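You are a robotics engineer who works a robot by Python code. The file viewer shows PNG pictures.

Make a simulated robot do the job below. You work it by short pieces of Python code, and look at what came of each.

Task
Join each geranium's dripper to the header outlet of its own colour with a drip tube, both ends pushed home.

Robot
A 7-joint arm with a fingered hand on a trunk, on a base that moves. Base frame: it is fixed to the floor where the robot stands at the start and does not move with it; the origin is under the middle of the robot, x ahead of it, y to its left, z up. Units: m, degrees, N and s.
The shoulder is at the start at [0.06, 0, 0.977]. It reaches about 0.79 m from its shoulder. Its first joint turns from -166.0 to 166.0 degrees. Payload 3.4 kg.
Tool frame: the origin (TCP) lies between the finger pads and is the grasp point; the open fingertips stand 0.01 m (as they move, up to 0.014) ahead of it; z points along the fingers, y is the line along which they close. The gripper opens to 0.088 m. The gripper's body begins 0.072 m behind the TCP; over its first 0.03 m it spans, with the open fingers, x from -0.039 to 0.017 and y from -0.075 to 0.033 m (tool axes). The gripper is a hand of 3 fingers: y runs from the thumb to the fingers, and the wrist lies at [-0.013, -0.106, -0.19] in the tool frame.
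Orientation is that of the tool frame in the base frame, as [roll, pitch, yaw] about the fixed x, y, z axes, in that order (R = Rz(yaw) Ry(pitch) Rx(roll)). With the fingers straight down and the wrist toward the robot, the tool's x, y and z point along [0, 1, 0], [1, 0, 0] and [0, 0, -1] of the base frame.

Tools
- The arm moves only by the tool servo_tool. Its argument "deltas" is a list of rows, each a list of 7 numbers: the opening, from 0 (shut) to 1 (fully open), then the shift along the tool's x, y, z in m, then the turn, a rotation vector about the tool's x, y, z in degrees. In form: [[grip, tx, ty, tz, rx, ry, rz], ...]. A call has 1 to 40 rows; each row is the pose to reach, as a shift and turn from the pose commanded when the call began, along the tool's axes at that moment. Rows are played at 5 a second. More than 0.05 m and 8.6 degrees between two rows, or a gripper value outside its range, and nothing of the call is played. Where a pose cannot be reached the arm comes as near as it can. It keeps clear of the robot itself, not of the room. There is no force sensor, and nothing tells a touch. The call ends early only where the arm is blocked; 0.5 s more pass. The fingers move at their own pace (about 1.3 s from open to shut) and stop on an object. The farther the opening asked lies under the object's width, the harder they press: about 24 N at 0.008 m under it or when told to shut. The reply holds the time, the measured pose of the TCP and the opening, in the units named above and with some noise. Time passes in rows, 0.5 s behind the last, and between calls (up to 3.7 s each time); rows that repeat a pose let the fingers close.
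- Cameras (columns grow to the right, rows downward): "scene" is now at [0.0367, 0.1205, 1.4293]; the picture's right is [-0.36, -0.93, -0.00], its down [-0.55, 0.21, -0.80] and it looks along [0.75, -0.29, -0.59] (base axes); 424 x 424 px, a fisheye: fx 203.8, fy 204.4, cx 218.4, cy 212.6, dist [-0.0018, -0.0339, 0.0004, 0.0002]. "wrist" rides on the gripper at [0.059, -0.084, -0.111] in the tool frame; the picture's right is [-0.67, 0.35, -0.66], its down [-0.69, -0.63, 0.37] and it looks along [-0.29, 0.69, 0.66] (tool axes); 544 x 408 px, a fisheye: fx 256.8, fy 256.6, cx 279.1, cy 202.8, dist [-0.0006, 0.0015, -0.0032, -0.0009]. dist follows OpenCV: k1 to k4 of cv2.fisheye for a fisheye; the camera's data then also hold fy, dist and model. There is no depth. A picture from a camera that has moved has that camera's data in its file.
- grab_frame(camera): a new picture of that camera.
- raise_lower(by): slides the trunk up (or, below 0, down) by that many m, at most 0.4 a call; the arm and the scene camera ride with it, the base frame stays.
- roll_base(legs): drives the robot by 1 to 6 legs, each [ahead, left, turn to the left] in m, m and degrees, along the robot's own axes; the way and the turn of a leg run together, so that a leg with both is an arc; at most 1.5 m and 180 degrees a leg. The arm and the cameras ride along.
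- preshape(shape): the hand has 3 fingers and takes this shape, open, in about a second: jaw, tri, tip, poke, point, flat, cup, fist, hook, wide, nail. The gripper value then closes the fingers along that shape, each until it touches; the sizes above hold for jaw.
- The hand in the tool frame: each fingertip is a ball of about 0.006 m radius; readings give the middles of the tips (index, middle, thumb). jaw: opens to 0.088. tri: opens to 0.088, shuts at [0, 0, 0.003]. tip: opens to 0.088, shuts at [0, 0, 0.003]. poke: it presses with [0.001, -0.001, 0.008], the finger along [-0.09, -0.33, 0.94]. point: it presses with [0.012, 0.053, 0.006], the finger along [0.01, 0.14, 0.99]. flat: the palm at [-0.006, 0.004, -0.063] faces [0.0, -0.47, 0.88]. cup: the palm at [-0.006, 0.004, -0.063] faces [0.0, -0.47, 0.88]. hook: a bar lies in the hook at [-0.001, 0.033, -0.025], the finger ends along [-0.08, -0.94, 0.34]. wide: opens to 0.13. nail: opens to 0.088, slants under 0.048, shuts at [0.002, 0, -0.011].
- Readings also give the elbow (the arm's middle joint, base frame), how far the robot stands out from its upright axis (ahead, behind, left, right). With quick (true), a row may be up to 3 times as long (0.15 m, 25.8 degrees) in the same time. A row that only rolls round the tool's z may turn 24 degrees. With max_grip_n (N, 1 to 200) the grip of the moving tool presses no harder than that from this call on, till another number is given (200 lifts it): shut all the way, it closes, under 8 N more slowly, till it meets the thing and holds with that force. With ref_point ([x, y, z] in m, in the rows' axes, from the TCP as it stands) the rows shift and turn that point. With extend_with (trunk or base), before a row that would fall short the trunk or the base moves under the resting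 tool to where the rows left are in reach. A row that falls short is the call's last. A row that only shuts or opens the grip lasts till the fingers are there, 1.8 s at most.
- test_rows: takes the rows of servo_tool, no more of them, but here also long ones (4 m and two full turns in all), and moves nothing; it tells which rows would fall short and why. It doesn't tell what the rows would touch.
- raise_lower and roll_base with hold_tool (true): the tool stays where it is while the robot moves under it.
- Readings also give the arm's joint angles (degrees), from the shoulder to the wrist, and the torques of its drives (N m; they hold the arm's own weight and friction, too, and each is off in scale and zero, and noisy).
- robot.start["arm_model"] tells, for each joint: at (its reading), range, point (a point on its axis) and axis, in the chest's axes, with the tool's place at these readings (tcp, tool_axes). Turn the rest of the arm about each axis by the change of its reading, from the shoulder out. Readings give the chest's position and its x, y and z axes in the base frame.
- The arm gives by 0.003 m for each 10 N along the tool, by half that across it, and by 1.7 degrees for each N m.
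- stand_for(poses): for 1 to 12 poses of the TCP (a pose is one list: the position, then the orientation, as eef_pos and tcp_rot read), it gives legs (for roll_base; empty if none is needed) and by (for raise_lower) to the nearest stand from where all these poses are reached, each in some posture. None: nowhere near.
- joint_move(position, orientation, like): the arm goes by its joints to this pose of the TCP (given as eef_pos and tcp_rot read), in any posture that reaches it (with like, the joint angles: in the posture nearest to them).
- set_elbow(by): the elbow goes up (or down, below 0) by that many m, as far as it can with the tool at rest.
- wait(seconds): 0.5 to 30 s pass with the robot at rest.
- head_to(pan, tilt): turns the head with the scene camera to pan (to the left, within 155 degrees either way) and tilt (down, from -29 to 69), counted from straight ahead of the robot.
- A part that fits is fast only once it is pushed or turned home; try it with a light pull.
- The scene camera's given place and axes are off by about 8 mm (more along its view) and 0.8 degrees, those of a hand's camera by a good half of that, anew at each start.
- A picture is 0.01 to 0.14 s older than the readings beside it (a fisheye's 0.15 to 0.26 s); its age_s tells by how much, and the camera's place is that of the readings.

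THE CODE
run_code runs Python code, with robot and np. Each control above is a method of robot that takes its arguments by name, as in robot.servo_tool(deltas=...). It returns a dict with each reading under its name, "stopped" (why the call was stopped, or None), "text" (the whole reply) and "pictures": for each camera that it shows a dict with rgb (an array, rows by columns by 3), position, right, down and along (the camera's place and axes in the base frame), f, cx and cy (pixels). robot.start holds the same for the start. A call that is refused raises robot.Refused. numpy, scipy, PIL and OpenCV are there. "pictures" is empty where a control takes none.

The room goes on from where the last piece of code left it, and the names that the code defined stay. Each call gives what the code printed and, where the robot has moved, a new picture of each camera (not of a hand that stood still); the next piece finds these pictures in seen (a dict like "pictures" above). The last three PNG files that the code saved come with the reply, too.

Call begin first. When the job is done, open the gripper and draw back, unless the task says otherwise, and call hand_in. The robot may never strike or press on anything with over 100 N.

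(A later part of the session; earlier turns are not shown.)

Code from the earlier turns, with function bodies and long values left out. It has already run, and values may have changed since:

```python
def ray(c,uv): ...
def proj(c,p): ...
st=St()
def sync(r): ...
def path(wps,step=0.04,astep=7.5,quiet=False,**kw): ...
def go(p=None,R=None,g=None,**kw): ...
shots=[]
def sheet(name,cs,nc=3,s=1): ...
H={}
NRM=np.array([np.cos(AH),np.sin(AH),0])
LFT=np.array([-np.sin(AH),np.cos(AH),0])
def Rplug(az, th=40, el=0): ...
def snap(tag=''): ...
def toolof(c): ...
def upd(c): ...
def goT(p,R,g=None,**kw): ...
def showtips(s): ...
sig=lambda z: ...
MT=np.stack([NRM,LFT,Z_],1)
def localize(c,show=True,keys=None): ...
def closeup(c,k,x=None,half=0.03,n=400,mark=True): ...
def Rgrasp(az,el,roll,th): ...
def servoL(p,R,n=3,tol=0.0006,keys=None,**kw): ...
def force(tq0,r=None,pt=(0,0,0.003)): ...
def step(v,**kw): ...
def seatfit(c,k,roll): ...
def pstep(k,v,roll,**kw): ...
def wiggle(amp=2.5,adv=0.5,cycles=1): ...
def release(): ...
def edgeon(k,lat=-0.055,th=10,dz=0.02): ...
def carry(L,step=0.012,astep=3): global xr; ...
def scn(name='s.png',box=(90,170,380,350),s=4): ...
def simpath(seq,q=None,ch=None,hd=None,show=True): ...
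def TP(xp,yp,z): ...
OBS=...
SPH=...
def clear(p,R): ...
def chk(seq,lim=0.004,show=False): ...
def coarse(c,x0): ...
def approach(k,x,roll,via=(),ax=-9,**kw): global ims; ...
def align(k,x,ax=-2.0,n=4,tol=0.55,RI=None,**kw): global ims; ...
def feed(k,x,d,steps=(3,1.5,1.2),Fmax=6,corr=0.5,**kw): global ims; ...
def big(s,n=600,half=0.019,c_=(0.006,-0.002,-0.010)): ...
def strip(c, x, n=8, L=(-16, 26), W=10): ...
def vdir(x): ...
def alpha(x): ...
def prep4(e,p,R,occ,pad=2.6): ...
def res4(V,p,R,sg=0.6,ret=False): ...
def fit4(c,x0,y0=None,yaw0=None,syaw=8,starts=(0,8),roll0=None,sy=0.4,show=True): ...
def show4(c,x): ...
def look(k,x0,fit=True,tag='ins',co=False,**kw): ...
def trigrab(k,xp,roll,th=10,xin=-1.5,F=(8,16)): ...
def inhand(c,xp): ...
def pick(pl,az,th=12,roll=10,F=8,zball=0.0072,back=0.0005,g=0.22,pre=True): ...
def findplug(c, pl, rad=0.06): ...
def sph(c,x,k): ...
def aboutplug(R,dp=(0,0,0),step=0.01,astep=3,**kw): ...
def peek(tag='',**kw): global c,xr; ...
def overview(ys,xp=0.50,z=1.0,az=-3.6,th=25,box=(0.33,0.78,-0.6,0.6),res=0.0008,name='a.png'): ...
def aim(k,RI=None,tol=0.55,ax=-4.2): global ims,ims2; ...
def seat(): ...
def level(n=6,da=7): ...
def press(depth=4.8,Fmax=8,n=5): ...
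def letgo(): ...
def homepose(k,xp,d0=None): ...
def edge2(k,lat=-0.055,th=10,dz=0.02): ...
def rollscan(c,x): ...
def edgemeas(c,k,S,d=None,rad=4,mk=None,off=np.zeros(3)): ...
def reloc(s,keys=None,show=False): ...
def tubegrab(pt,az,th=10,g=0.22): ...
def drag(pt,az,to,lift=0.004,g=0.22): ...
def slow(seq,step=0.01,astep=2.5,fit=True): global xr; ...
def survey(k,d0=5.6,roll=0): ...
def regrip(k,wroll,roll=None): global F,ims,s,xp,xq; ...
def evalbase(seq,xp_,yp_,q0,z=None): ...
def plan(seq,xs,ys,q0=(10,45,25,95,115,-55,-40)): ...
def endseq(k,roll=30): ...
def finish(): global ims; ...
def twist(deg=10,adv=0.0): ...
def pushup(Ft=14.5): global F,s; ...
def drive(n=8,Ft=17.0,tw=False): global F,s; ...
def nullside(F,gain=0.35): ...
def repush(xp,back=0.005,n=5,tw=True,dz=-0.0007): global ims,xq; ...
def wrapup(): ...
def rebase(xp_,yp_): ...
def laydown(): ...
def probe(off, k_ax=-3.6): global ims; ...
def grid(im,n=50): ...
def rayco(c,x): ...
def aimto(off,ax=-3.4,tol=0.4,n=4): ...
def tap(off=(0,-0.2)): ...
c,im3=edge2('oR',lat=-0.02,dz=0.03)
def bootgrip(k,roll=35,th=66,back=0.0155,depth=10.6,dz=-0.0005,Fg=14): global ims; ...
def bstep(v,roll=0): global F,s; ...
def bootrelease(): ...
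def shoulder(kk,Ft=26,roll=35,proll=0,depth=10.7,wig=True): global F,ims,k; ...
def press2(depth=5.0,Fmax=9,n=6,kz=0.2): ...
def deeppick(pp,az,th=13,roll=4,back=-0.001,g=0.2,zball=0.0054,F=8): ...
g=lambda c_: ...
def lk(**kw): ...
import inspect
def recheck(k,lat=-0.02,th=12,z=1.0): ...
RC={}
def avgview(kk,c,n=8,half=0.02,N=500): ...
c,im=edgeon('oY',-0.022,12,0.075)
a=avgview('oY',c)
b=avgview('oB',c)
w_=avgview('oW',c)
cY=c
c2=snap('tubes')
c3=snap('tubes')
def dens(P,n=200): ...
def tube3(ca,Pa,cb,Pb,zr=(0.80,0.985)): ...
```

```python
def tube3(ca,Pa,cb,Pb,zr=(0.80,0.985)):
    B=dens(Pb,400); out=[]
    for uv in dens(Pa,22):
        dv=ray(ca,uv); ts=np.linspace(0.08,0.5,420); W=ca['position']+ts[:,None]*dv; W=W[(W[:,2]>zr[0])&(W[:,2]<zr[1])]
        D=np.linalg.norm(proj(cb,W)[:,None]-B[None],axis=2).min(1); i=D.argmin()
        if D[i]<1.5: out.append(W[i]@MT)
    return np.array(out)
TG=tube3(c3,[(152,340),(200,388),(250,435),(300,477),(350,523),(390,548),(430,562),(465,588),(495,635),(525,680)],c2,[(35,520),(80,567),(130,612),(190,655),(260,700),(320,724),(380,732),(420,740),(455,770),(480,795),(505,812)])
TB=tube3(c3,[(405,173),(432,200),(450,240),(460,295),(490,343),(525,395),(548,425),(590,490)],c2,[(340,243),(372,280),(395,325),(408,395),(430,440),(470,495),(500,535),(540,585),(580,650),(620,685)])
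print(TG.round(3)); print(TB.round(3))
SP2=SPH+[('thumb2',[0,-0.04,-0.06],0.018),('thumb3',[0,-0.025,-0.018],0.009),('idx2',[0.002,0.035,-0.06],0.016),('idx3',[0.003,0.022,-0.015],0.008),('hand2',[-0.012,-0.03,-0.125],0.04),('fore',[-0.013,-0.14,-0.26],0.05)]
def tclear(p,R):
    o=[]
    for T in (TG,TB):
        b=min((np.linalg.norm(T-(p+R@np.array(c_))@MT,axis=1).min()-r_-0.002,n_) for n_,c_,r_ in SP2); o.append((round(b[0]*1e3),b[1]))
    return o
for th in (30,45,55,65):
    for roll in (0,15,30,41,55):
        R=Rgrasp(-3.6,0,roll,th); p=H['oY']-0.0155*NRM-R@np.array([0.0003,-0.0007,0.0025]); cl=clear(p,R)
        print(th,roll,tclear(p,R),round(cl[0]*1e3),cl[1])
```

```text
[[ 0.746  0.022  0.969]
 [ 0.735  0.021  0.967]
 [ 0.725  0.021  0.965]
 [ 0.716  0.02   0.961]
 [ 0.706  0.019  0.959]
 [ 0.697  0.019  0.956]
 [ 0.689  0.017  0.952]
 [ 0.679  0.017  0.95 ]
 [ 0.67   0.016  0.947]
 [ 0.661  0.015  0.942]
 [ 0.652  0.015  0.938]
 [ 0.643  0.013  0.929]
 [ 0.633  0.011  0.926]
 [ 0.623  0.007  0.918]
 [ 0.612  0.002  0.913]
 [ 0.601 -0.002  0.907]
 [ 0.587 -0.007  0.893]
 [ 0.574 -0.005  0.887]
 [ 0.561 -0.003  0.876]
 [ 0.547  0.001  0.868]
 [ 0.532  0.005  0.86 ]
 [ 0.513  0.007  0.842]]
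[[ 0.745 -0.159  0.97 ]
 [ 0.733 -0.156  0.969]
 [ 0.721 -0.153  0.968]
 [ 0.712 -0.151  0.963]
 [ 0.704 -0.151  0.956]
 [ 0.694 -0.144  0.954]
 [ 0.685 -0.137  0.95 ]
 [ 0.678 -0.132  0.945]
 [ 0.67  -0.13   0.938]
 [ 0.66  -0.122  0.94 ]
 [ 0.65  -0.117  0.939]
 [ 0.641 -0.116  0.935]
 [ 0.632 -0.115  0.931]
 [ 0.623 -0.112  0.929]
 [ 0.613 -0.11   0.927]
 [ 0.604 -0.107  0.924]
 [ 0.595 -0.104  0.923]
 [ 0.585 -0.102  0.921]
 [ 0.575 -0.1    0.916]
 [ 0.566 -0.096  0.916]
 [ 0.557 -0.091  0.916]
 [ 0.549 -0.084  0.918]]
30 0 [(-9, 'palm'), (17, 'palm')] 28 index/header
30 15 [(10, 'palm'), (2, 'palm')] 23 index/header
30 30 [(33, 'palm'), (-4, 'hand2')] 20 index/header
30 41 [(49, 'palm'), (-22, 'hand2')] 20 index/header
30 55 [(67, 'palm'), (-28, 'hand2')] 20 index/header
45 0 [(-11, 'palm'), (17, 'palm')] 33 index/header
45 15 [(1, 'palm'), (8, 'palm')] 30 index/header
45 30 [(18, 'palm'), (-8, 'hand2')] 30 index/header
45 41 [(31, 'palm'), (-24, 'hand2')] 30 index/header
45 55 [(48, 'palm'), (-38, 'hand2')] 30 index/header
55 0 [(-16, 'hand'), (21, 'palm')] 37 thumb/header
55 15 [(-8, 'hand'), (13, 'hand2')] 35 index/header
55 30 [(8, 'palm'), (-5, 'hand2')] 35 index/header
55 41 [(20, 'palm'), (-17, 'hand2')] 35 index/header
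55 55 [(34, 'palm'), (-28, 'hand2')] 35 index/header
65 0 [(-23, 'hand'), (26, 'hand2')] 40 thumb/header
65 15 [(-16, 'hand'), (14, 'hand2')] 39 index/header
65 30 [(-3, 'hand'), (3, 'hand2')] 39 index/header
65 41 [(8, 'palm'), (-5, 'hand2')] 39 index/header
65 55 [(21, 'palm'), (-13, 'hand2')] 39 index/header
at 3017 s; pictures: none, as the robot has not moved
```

```python
go(TP(0.60,0.10,1.08),Rplug(-3.6,25),quiet=True)
r=rebase(0.09,-0.06); sync(r); print(r['robot x, y, heading'],r['stopped'],(st.p@MT).round(3))
k='oY'
Rg=Rgrasp(-3.6,0,28,62)
seq=[(TP(0.655,-0.07,1.02),Rgrasp(-3.6,0,20,35)),(TP(0.665,-0.07,0.93),Rgrasp(-3.6,0,24,45)),(H[k]-0.035*NRM+0.03*-Rgrasp(-3.6,0,28,0)[:,2],Rg),(H[k]-0.027*NRM,Rg)]
o=simpath(seq)
for p,R in seq: print(tclear(p,R))
```

```text
base [0.0813, -0.067, -3.5] table frame 0.08534653782968248 -0.06176292156696102 None chest [0.0828, -0.0653, 1.1177]
[0.0813, -0.067, -3.5] None [ 0.579 -0.162  1.082]
[ 0.649 -0.111  1.02 ] margin 33.5 err mm 0.0 [ 52.  46.  75. 107.  93. -64. -17.]
[ 0.659 -0.112  0.93 ] margin 34.7 err mm 0.0 [ 46.  54.  61. 112.  69. -56.  12.]
[ 0.676 -0.115  0.876] margin 34.2 err mm 0.0 [ 39.  67.  51. 111.  40. -62.  43.]
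[ 0.685 -0.101  0.85 ] margin 41.5 err mm 0.0 [ 35.  72.  49. 106.  38. -63.  44.]
[(109, 'thumb3'), (79, 'idx3')]
[(57, 'thumb'), (-1, 'index')]
[(14, 'palm'), (-15, 'hand2')]
[(-4, 'palm'), (-2, 'hand2')]
at 3021 s; pictures: scene, wrist
```

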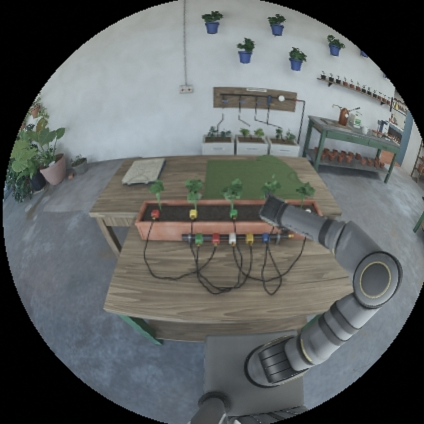

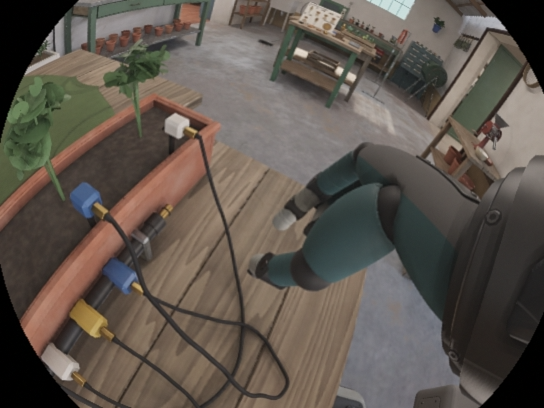

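```python
roll=26; Rg=Rgrasp(-3.6,0,roll,64); upv=-Rgrasp(-3.6,0,roll,0)[:,2]
pp=H[k]+(10.0-21)/1e3*NRM+[0,0,-0.0005]; pg=pp-0.0160*NRM-Rg@np.array([0.0003,-0.0007,0.0025])
seq=[(TP(0.655,-0.052,1.04),Rgrasp(-3.6,0,16,40)),(TP(0.672,-0.054,0.95),Rgrasp(-3.6,0,18,48)),(TP(0.68,-0.060,0.895),Rgrasp(-3.6,0,22,58)),(pg+0.018*upv,Rg),(pg,Rg)]
for p,R in seq: print(tclear(p,R),clear(p,R))
chk(seq,0.004); simpath(seq)
print(st.last['shape'],st.g)
path([(p,R,0.25) for p,R in seq[:2]],quiet=True); c=snap('app'); localize(c,False); upd(c); print(st.dp.round(4))
goT(*seq[2],quiet=True,step=0.015); c=snap('app'); localize(c,False); upd(c)
sheet('a.png',[c],nc=1,s=2)
```

```text
[(114, 'thumb3'), (105, 'idx3')] (np.float64(0.15239561937870522), 'index/dB')
[(45, 'thumb3'), (26, 'index')] (np.float64(0.10436830235318101), 'index/planter')
[(15, 'palm'), (-10, 'palm')] (np.float64(0.06696268993912854), 'index/header')
[(1, 'palm'), (-10, 'hand2')] (np.float64(0.050924480368276195), 'index/header')
[(-5, 'palm'), (-1, 'hand2')] (np.float64(0.05055965565097566), 'index/header')
[ 0.65  -0.093  1.04 ] margin 32.9 err mm 0.0 [ 48.  42.  74. 108.  90. -67.  -9.]
[ 0.667 -0.096  0.95 ] margin 35.9 err mm 0.0 [ 39.  52.  60. 111.  68. -62.  14.]
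[ 0.675 -0.103  0.895] margin 35.6 err mm 0.0 [ 35.  62.  51. 111.  49. -64.  36.]
[ 0.682 -0.11   0.866] margin 39.2 err mm 0.0 [ 34.  68.  48. 108.  38. -65.  47.]
[ 0.682 -0.102  0.85 ] margin 41.3 err mm 0.0 [ 32.  71.  46. 106.  37. -66.  48.]
tip 0.27
[0.0006 0.002  0.002 ]
at 3026 s; pictures: scene, wrist, a.png
```

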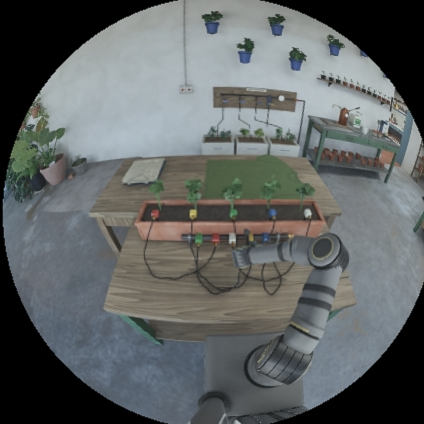

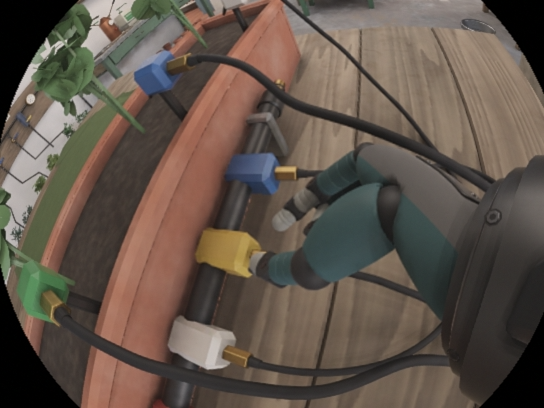

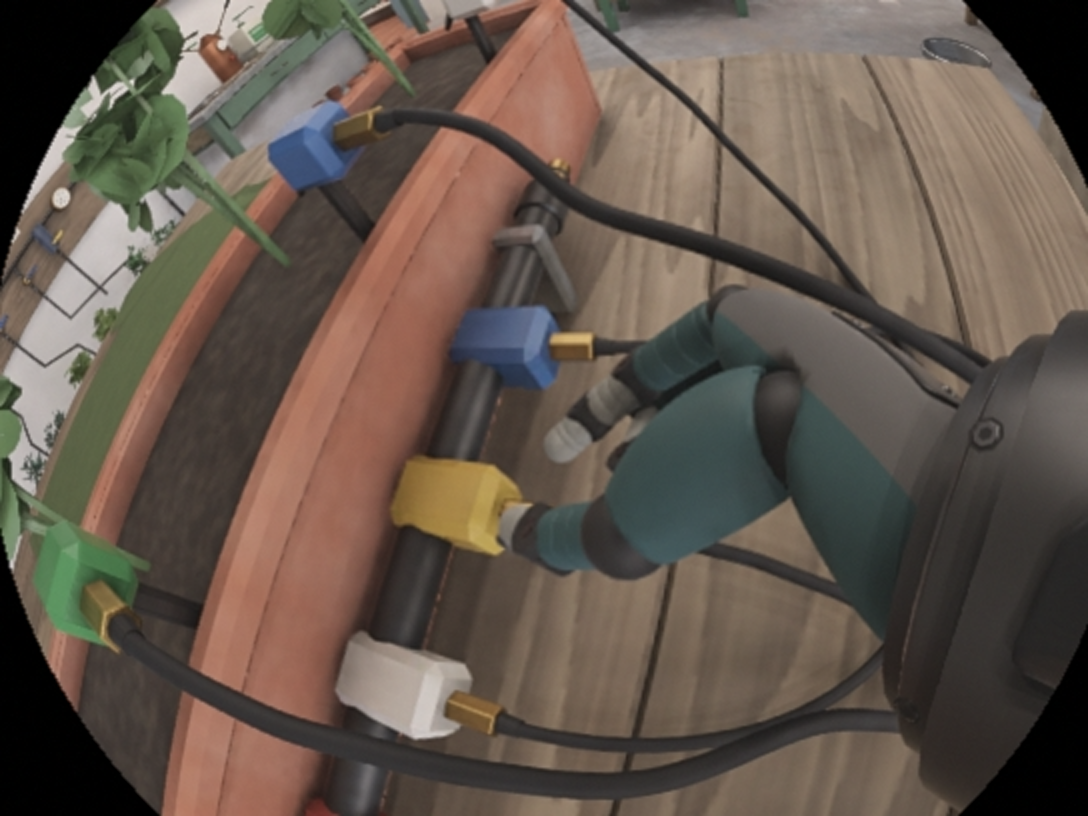

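```python
servoL(pg+0.016*upv,Rg,n=1,step=0.01); s0=servoL(pg,Rg,n=3,step=0.005,tol=0.0008)
sheet('a.png',[s0],nc=1,s=2); sheet('b.png',[closeup(s0,k,n=400)],nc=1)
```

```text
servo err [ 0.2 -2.8 -0.2] [ 0.06 -0.21  0.01]
  servo err [0.2 0.3 0.4] [ 0.03 -0.29 -0.  ]
at 3030 s; pictures: scene, wrist, a.png, b.png
```

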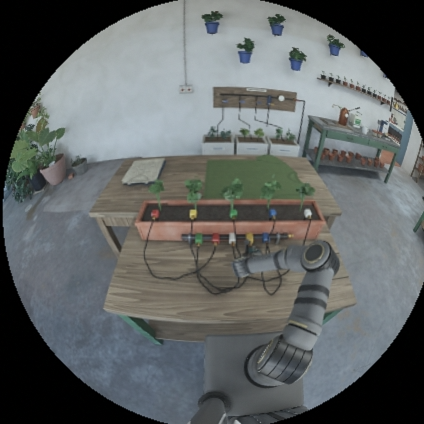

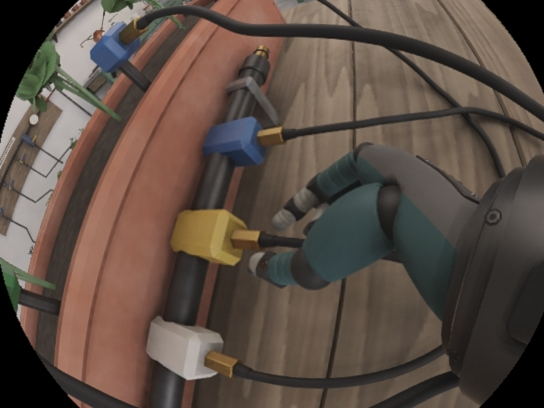

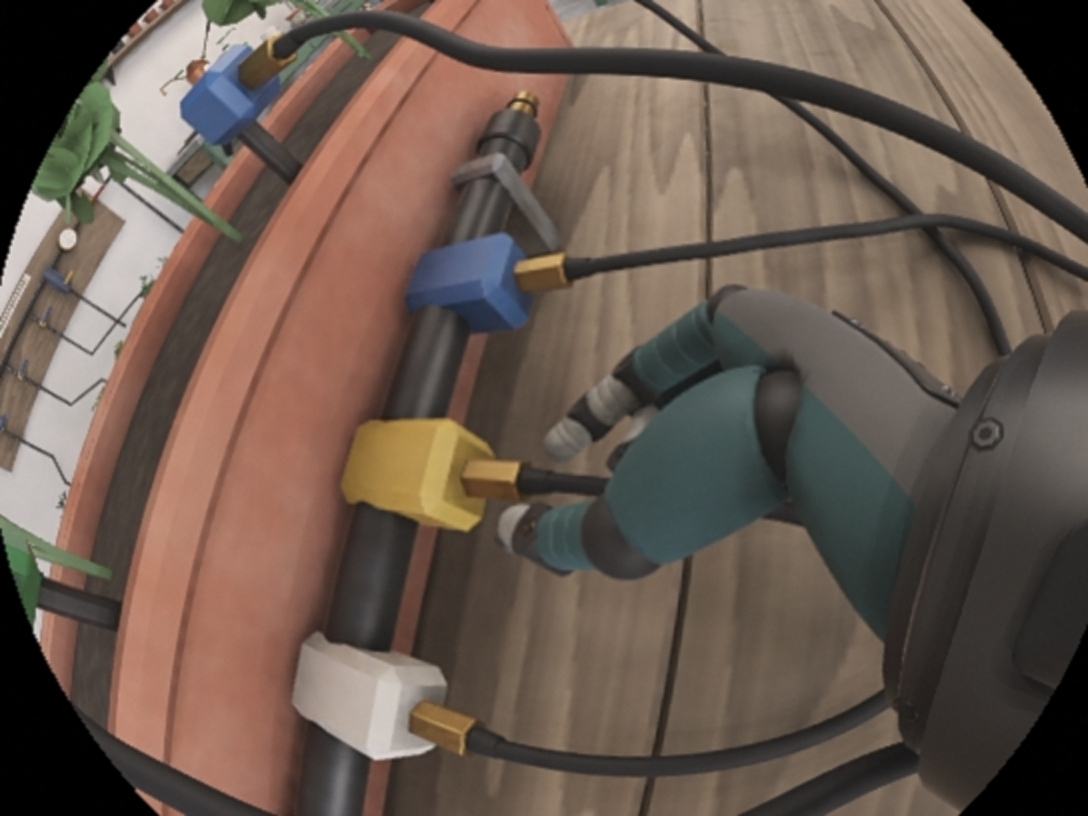

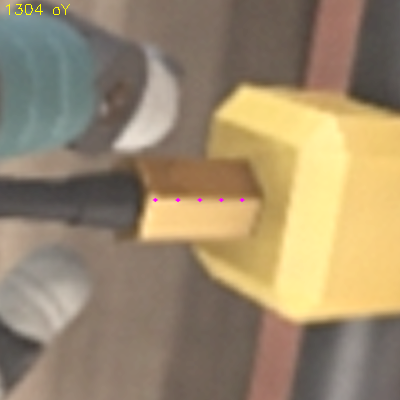

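```python
go(g=0.12,quiet=True); st.tq0=st.last['joint torques']
path([(st.p,st.R,0.0)]*2,max_grip_n=6,quiet=True); a=snap('grip'); localize(a,False); showtips(a); ims=[closeup(s0,k,n=300,mark=False),closeup(a,k,n=300,mark=False)]
path([(st.p,st.R,0.0)]*2,max_grip_n=14,quiet=True); a=snap('grip'); localize(a,False); showtips(a); F=force(st.tq0)[0]; print('F',F.round(1)); ims.append(closeup(a,k,n=300,mark=False))
st.pa=toolof(a)[0]
for i in range(7):
    bstep([2.3 if F[0]<15 else 1.6,round(float(np.clip(-0.25*F[1],-0.5,0.5)),2),round(float(np.clip(-0.25*F[2],-0.5,0.5)),2)],roll=-19)
    if F[0]>22 or abs(shots[-1]['tips'][2,0])>0.005 or (toolof(shots[-1])[0]-st.pa)@NRM*1e3>7: break
sheet('a.png',ims,nc=4)
```

```text
grip w 0.0022 tool [[0.3, 8.1, 4.1], [-7.6, -3.0, -47.7], [0.1, -8.0, 2.2]] wz [45.0, 63.7, 52.7]
grip w 0.0008 tool [[1.1, 6.4, 3.4], [-7.3, -1.8, -49.8], [0.1, -8.0, 2.2]] wz [46.8, 64.3, 52.8]
F [1.  0.3 0.1]
1307 [2.3, -0.07, -0.03] depth,yaw [10.1 -1.2] moved [ 0.4  0.1 -0.1] F [ 4.6  0.6 -0.4] [[1.1, 6.4, 3.4], [0.1, -8.0, 2.2]] 0.0008
1308 [2.3, -0.14, 0.1] depth,yaw [ 9.9 -1.4] moved [ 1.3 -0.1  0.2] F [9.4 0.6 0.5] [[1.1, 6.4, 3.4], [-1.2, -7.7, 2.1]] 0.0008
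1309 [2.3, -0.15, -0.13] depth,yaw [ 9.5 -0.2] moved [ 2.1 -0.5 -0. ] F [12.3  0.8  0.4] [[1.1, 6.4, 3.4], [-1.8, -6.9, 1.7]] 0.0008
1310 [2.3, -0.19, -0.1] depth,yaw [ 9.5 -0.7] moved [ 3.  -0.4 -0.3] F [14.4  1.3  0.3] [[1.1, 6.4, 3.4], [-1.8, -6.9, 1.7]] 0.0008
1311 [2.3, -0.32, -0.06] depth,yaw [ 9.6 -0.2] moved [ 4.  -0.8 -0.3] F [19.2  0.7 -0.6] [[1.1, 6.4, 3.4], [-3.2, -7.0, 1.7]] 0.0008
1312 [1.6, -0.18, 0.15] depth,yaw [ 9.6 -0.3] moved [ 4.2 -1.  -0.4] F [21.5  0.2 -0.8] [[1.1, 6.4, 3.4], [-3.2, -7.0, 1.7]] 0.0008
1313 [1.6, -0.06, 0.2] depth,yaw [10.2  0.4] moved [ 4.8 -1.5  0.2] F [25.8  0.5 -0.3] [[1.1, 6.4, 3.4], [-3.2, -7.0, 1.7]] 0.0008
at 3041 s; pictures: scene, wrist, a.png
```

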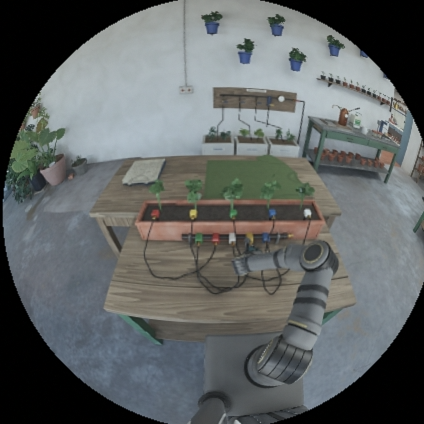

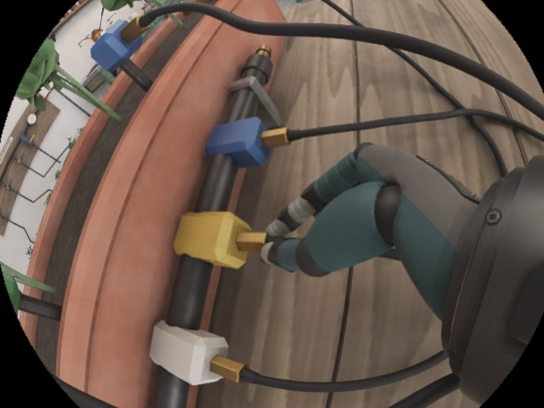

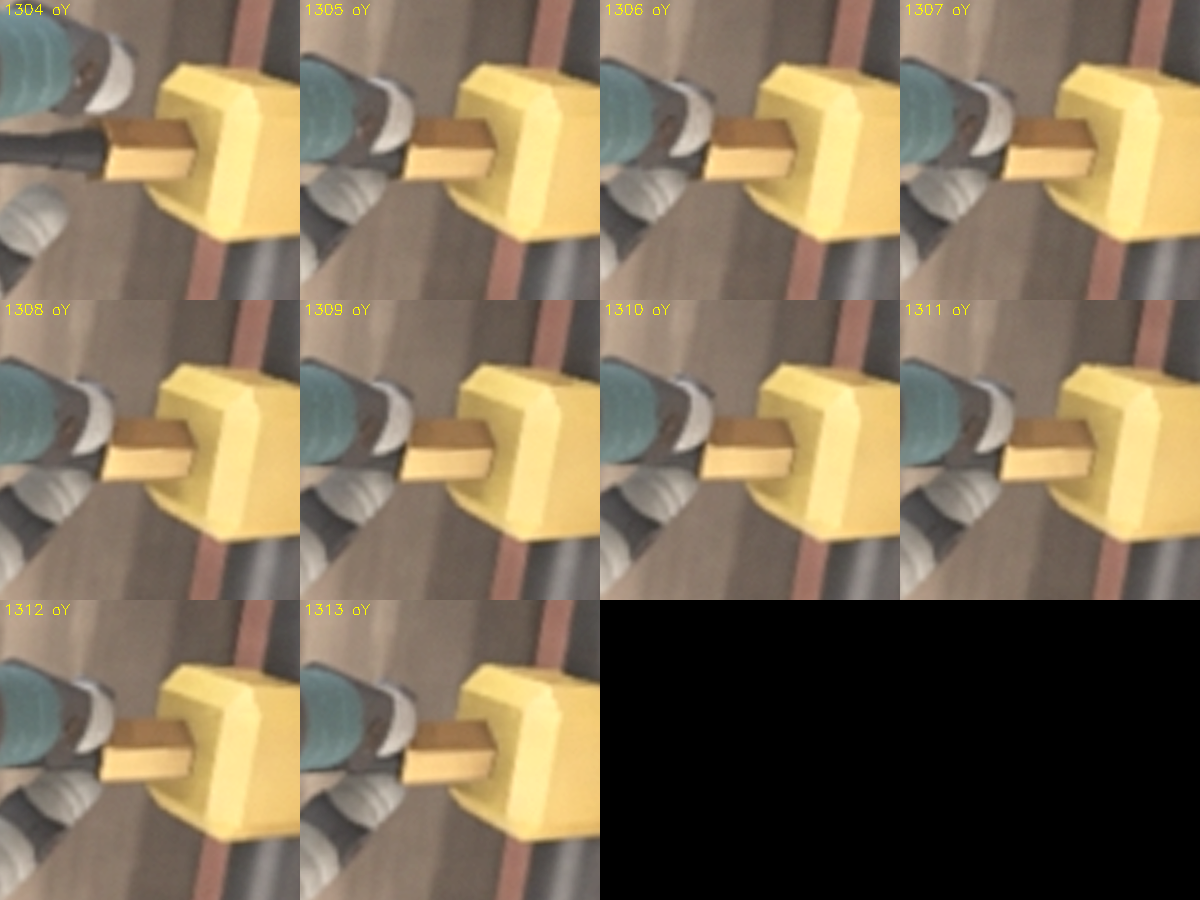

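```python
n0=len(ims)
step([0,0.5,0]); wiggle(1.8,0); bstep([0,0,0],roll=-19)
if abs(shots[-1]['tips'][2,0])<0.0045 and F[0]<25:
    wiggle(1.8,0.8); bstep([0,0,0],roll=-19)
sheet('a.png',[ims[0]]+ims[n0-1:],nc=4)
```

```text
1314 [0, 0, 0] depth,yaw [10.7 -0.8] moved [ 4.9 -1.3  0.4] F [24.6  1.4 -1.5] [[1.1, 6.4, 3.4], [-3.2, -7.0, 1.7]] 0.0008
1315 [0, 0, 0] depth,yaw [10.7 -1. ] moved [ 5.1 -1.   0.4] F [27.1  1.8 -0.6] [[0.5, 6.6, 2.8], [-3.2, -7.0, 1.7]] 0.0008
at 3048 s; pictures: scene, wrist, a.png
```

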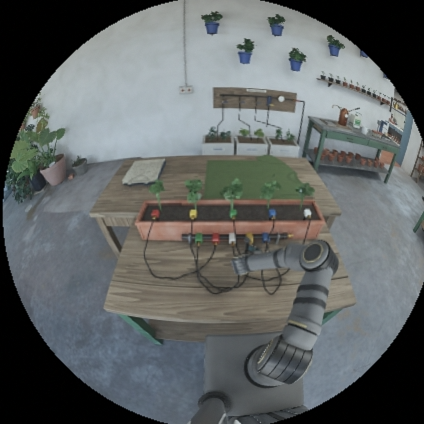

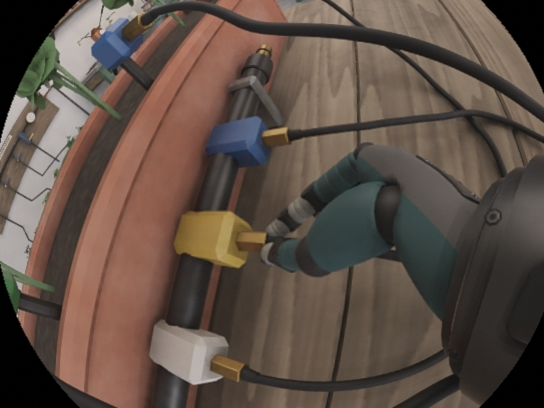

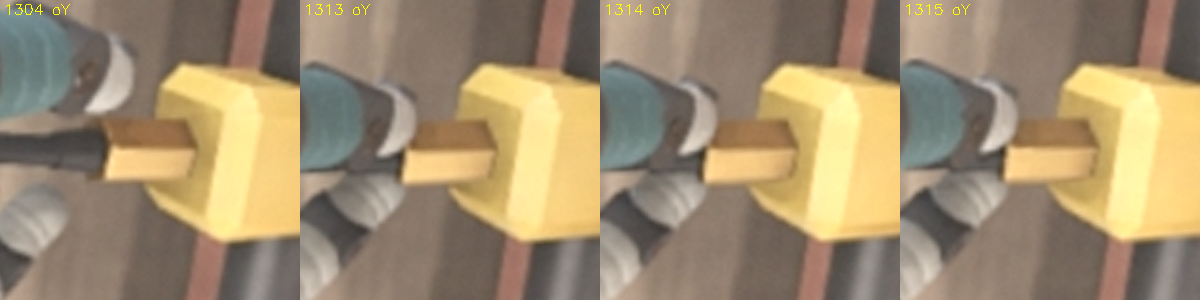

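```python
F=force(st.tq0)[0]
for i in range(5):
    if F[0]<4: break
    step([-min(F[0]*0.33,7),0.2,-0.1]); robot.wait(seconds=0.5); F=force(st.tq0)[0]; print('unload',F.round(1))
go(g=0.27,max_grip_n=200,quiet=True)
go(st.p+0.016*upv-0.003*NRM,step=0.008,quiet=True)
goT(*seq[2],quiet=True,step=0.015); goT(*seq[1],quiet=True,step=0.02); goT(*seq[0],quiet=True)
c=snap('up'); sheet('b.png',[c],nc=1,s=2)
c,im=recheck('oY',-0.022,12,z=0.97)
c,im=edgeon('oY',-0.022,12,0.075)
a2=avgview('oY',c); b2=avgview('oB',c)
sheet('a.png',[a2,b2,im3],nc=3,s=0.9)
```

```text
unload [12.2  1.7 -0. ]
unload [2.6 1.7 0.6]
cam ax mm 0.0 dist 0.246
cam ax mm 0.6 dist 0.207
at 3061 s; pictures: scene, wrist, b.png, a.png
```

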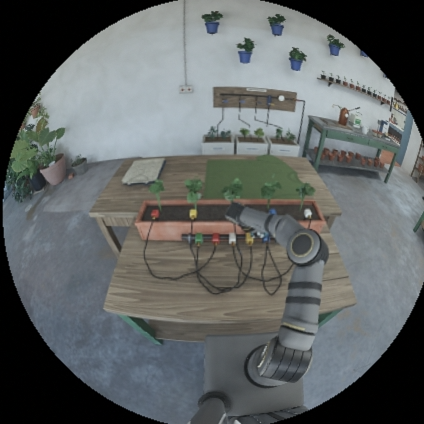

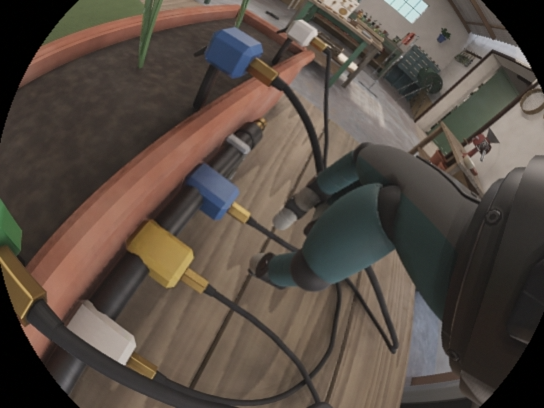

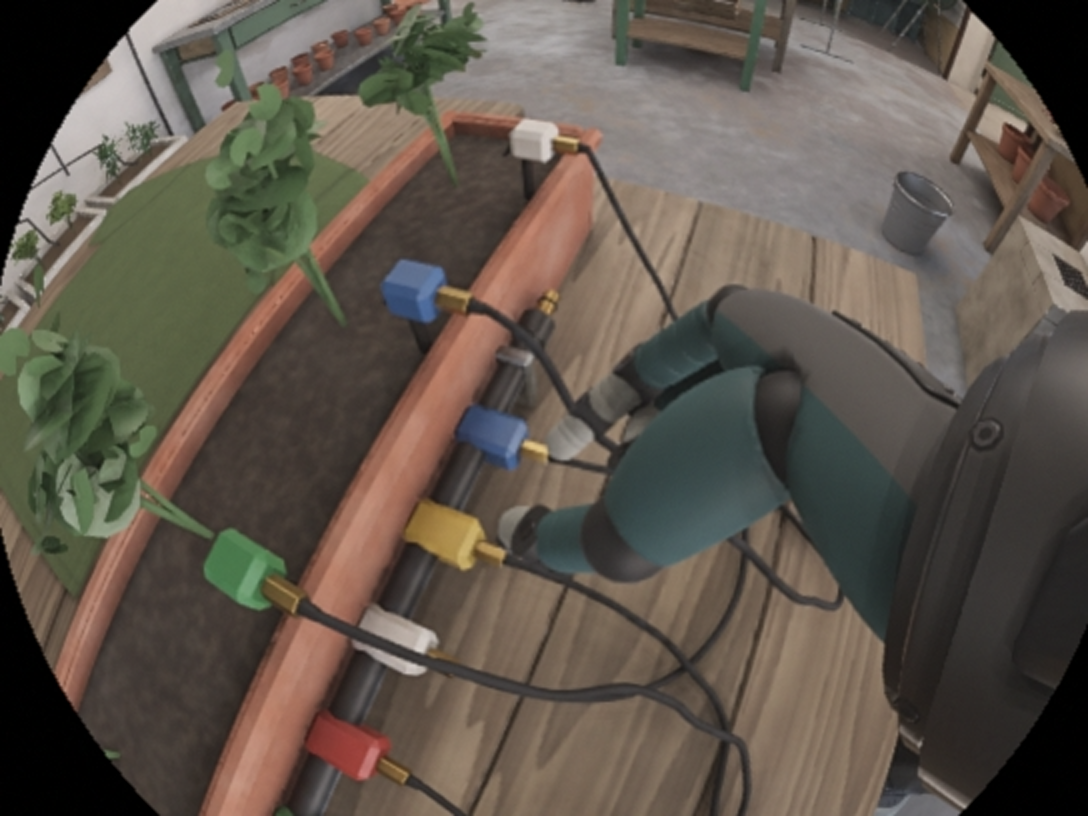

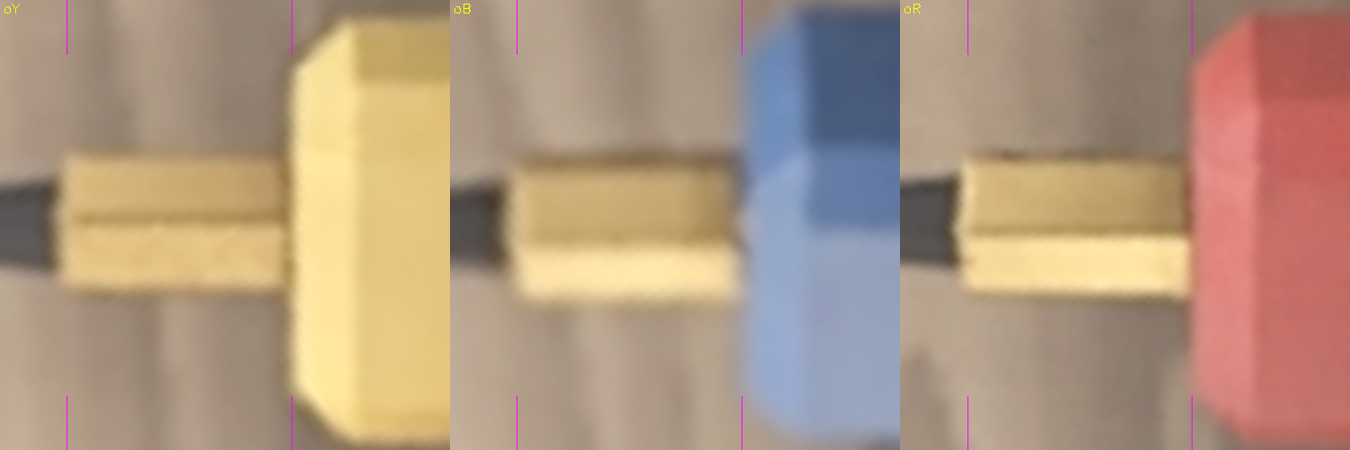

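```python
AV={'oY':(a2,c),'oB':(b2,c)}
go(st.p+[0,0,0.06],quiet=True)
c,_=recheck('oR',-0.014,12,z=0.97); chk([(st.p+[0,0,-0.045],st.R)],0.004)
c,_=edgeon('oR',-0.014,12,0.075); AV['oR']=(avgview('oR',c),c); AV['oG']=(avgview('oG',c),c); AV['oW']=(avgview('oW',c),c)
sheet('b.png',[c],nc=1,s=1.5)
go(st.p+[0,0,0.06],quiet=True)
for kk,opts in [('dG',[(-0.03,12),(-0.04,18)]),('dB',[(-0.03,12),(-0.03,18)]),('dW',[(-0.03,12),(-0.02,18),(0.0,22),(0.02,25)])]:
    for lat,th in opts:
        try:
            c,_=recheck(kk,lat,th); AV[kk]=(avgview(kk,c),c); break
        except AssertionError as e: print(kk,lat,th,'skip')
sheet('a.png',[v[0] for v in AV.values()],nc=3,s=0.8)
```

```text
cam ax mm -0.2 dist 0.25
cam ax mm -0.7 dist 0.209
cam ax mm -0.7 dist 0.163
cam ax mm 1.2 dist 0.16
cam ax mm -0.2 dist 0.16
at 3079 s; pictures: scene, wrist, b.png, a.png
```

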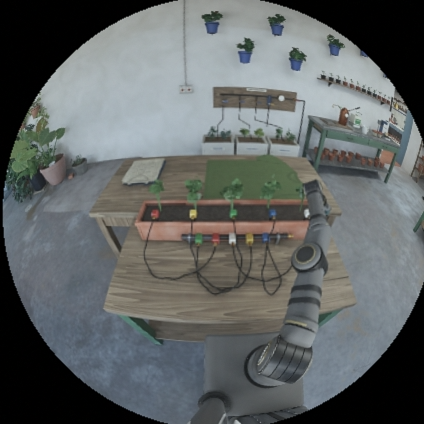

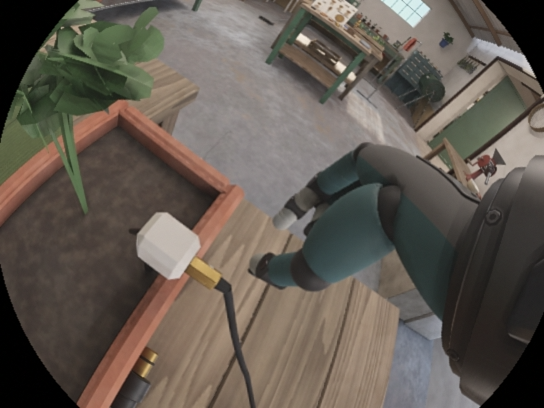

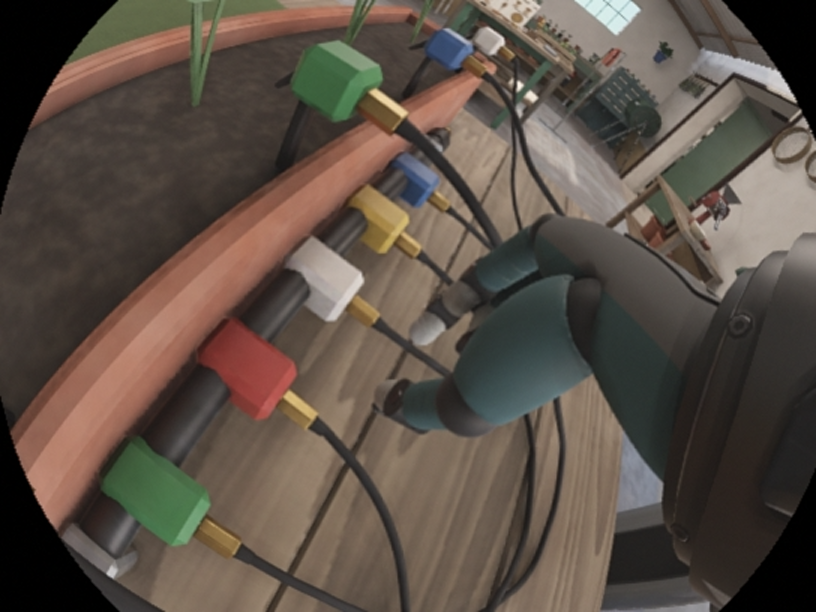

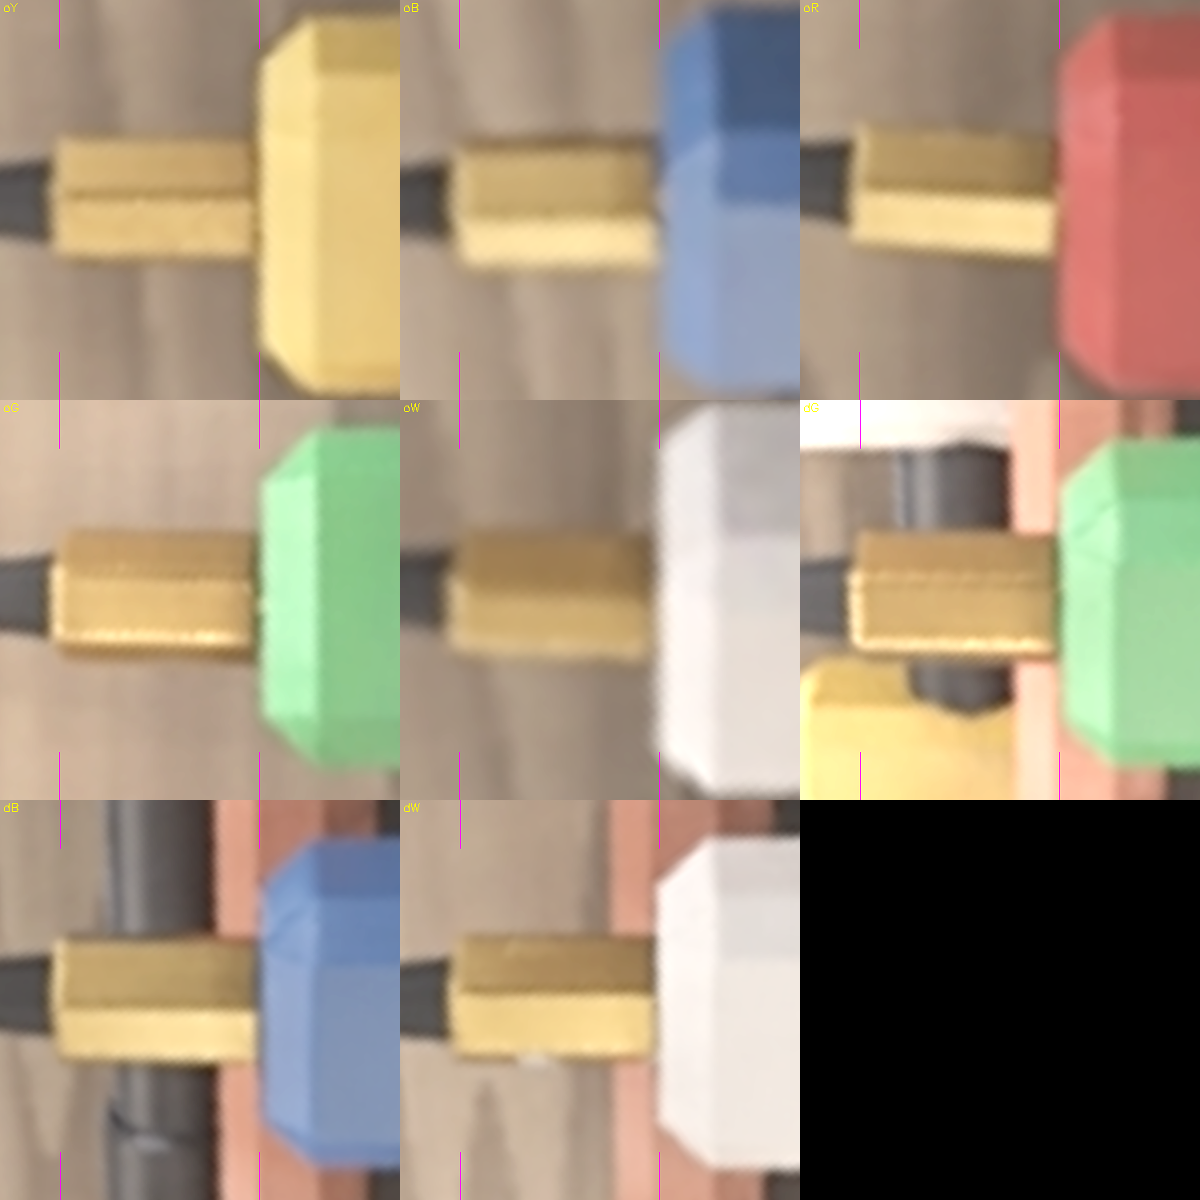

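```python
from scipy.ndimage import gaussian_filter1d as gf
def standout(im,D):
    I=im.astype(float)
    def edge(rows,lo,hi):
        pr=gf(I[rows].mean(0),2.0,axis=0); g=np.linalg.norm(np.gradient(pr,axis=0),axis=1); i=lo+g[lo:hi].argmax(); w=g[i-5:i+6]**2
        return (np.arange(i-5,i+6)*w).sum()/w.sum()
    rear=edge(slice(230,270),45,85)
    face=np.mean([edge(slice(125,150),312,340),edge(slice(352,378),312,340)])
    return round(rear,1),round(face,1),round((face-rear)/12.5*(1-0.005/D),2)
allv=dict(AV); allv['dR']=(RC['dR'][1],RC['dR'][0])
for kk,(im_,c_) in allv.items():
    print(kk,standout(im_,np.linalg.norm(c_['position']-H[kk])))
print('oY before',standout(a if isinstance(a,np.ndarray) else avgview('oY',cY,n=1)*0+RC['oY'][1],0.279),'oR ref',standout(im3,0.16))
print('oG far',standout(RC['oG'][1],0.276))
sheet('a.png',[AV['oG'][0],AV['dG'][0]],nc=2,s=1.3)
```

```text
oY (np.float64(62.0), np.float64(325.5), np.float64(20.57))
oB (np.float64(60.9), np.float64(326.0), np.float64(20.77))
oR (np.float64(61.0), np.float64(324.5), np.float64(20.57))
oG (np.float64(62.9), np.float64(327.2), np.float64(20.6))
oW (np.float64(59.9), np.float64(323.4), np.float64(20.66))
dG (np.float64(60.7), np.float64(328.4), np.float64(20.76))
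dB (np.float64(63.1), np.float64(324.0), np.float64(20.22))
dW (np.float64(59.8), np.float64(322.3), np.float64(20.34))
dR (np.float64(60.1), np.float64(323.4), np.float64(20.38))
oY before (np.float64(57.0), np.float64(320.5), np.float64(20.71)) oR ref (np.float64(62.0), np.float64(324.6), np.float64(20.35))
oG far (np.float64(65.0), np.float64(329.0), np.float64(20.74))
at 3079 s; pictures: a.png
```

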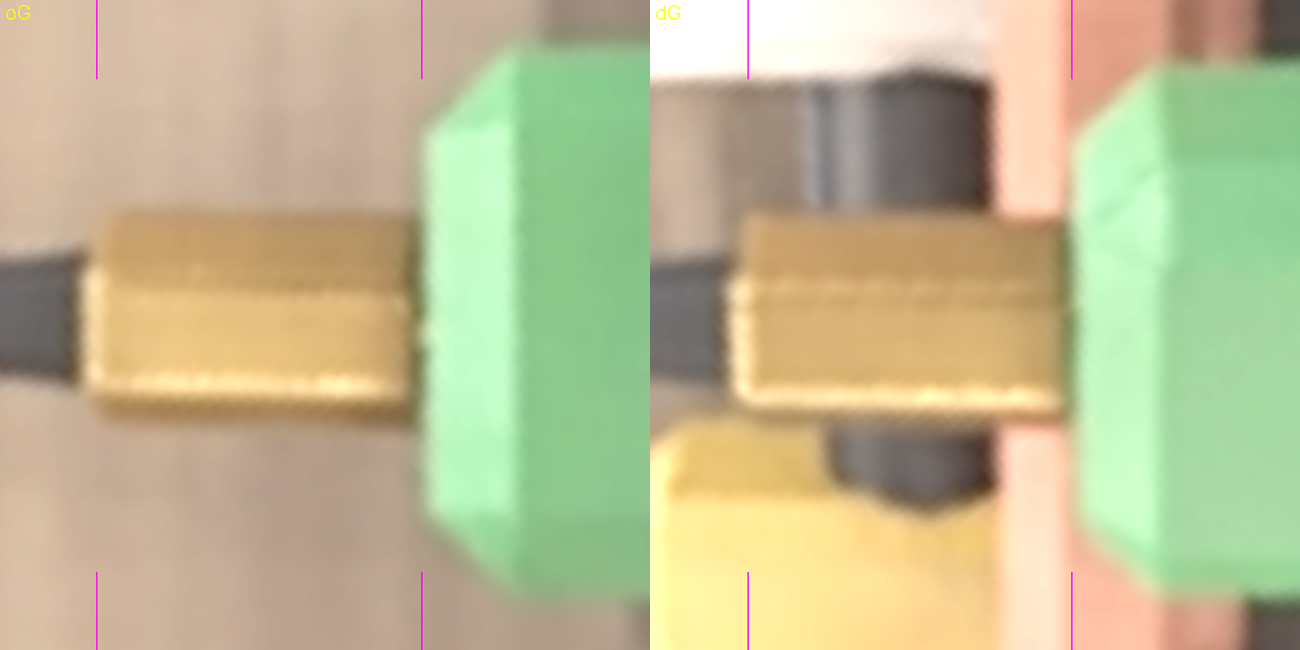

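```python
from collections import OrderedDict
log=OrderedDict()
for s_i in shots:
    if s_i.get('tag')=='push':
        p_=toolof(s_i)[0]; kk=min(H,key=lambda q:np.linalg.norm(H[q]-0.02*NRM-p_))
        log.setdefault((kk,'boot' if s_i['w']<0.003 else 'hex'),[]).append(s_i['id'])
for q,v in log.items(): print(q,len(v),v[0],v[-1])
go(st.p+[0,0,0.05]-0.05*NRM,quiet=True)
```

```text
('oB', 'hex') 27 180 265
('oB', 'boot') 7 199 205
('dB', 'hex') 12 500 511
('dW', 'hex') 11 604 614
('oW', 'hex') 42 649 1066
('dR', 'hex') 13 824 836
('oR', 'hex') 10 885 894
('oG', 'hex') 30 933 977
('oG', 'boot') 9 985 993
('oY', 'hex') 10 1041 1050
('dG', 'hex') 10 1160 1169
('dY', 'hex') 10 1278 1287
('oY', 'boot') 9 1307 1315
at 3080 s; pictures: scene, wrist
```

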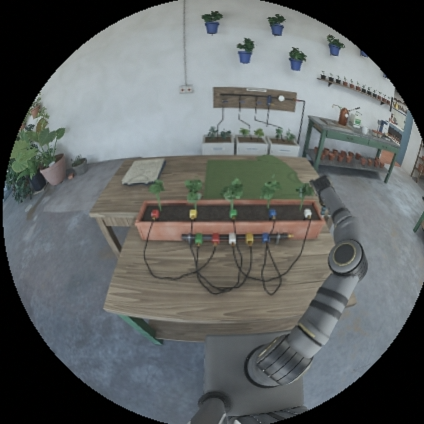

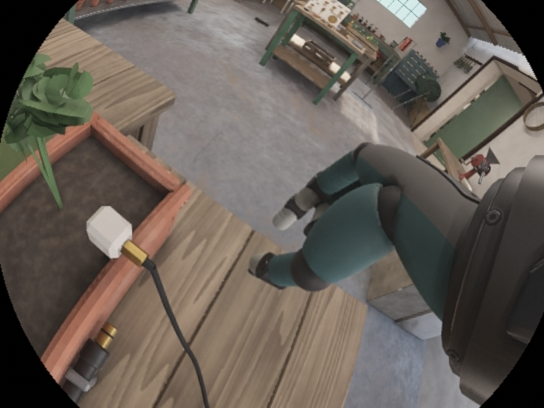

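```python
V=[]
R_=Rplug(-3.6,15)
for p in [TP(0.60,-0.20,1.05),TP(0.53,-0.08,1.02),TP(0.53,0.02,1.02),TP(0.55,0.12,1.03)]:
    o=simpath([(p,R_)],show=False); assert o[0][0]>5 and o[0][1]<0.002,o
    chk([(p,R_)],0.01); go(p,R_,0.27,quiet=True); c=snap('trace'); V.append(c)
sheet('a.png',[V[1]],nc=1,s=2); sheet('b.png',[V[2]],nc=1,s=2); sheet('c.png',[V[3]],nc=1,s=2)
```

```text
at 3088 s; pictures: scene, wrist, a.png, b.png, c.png
```

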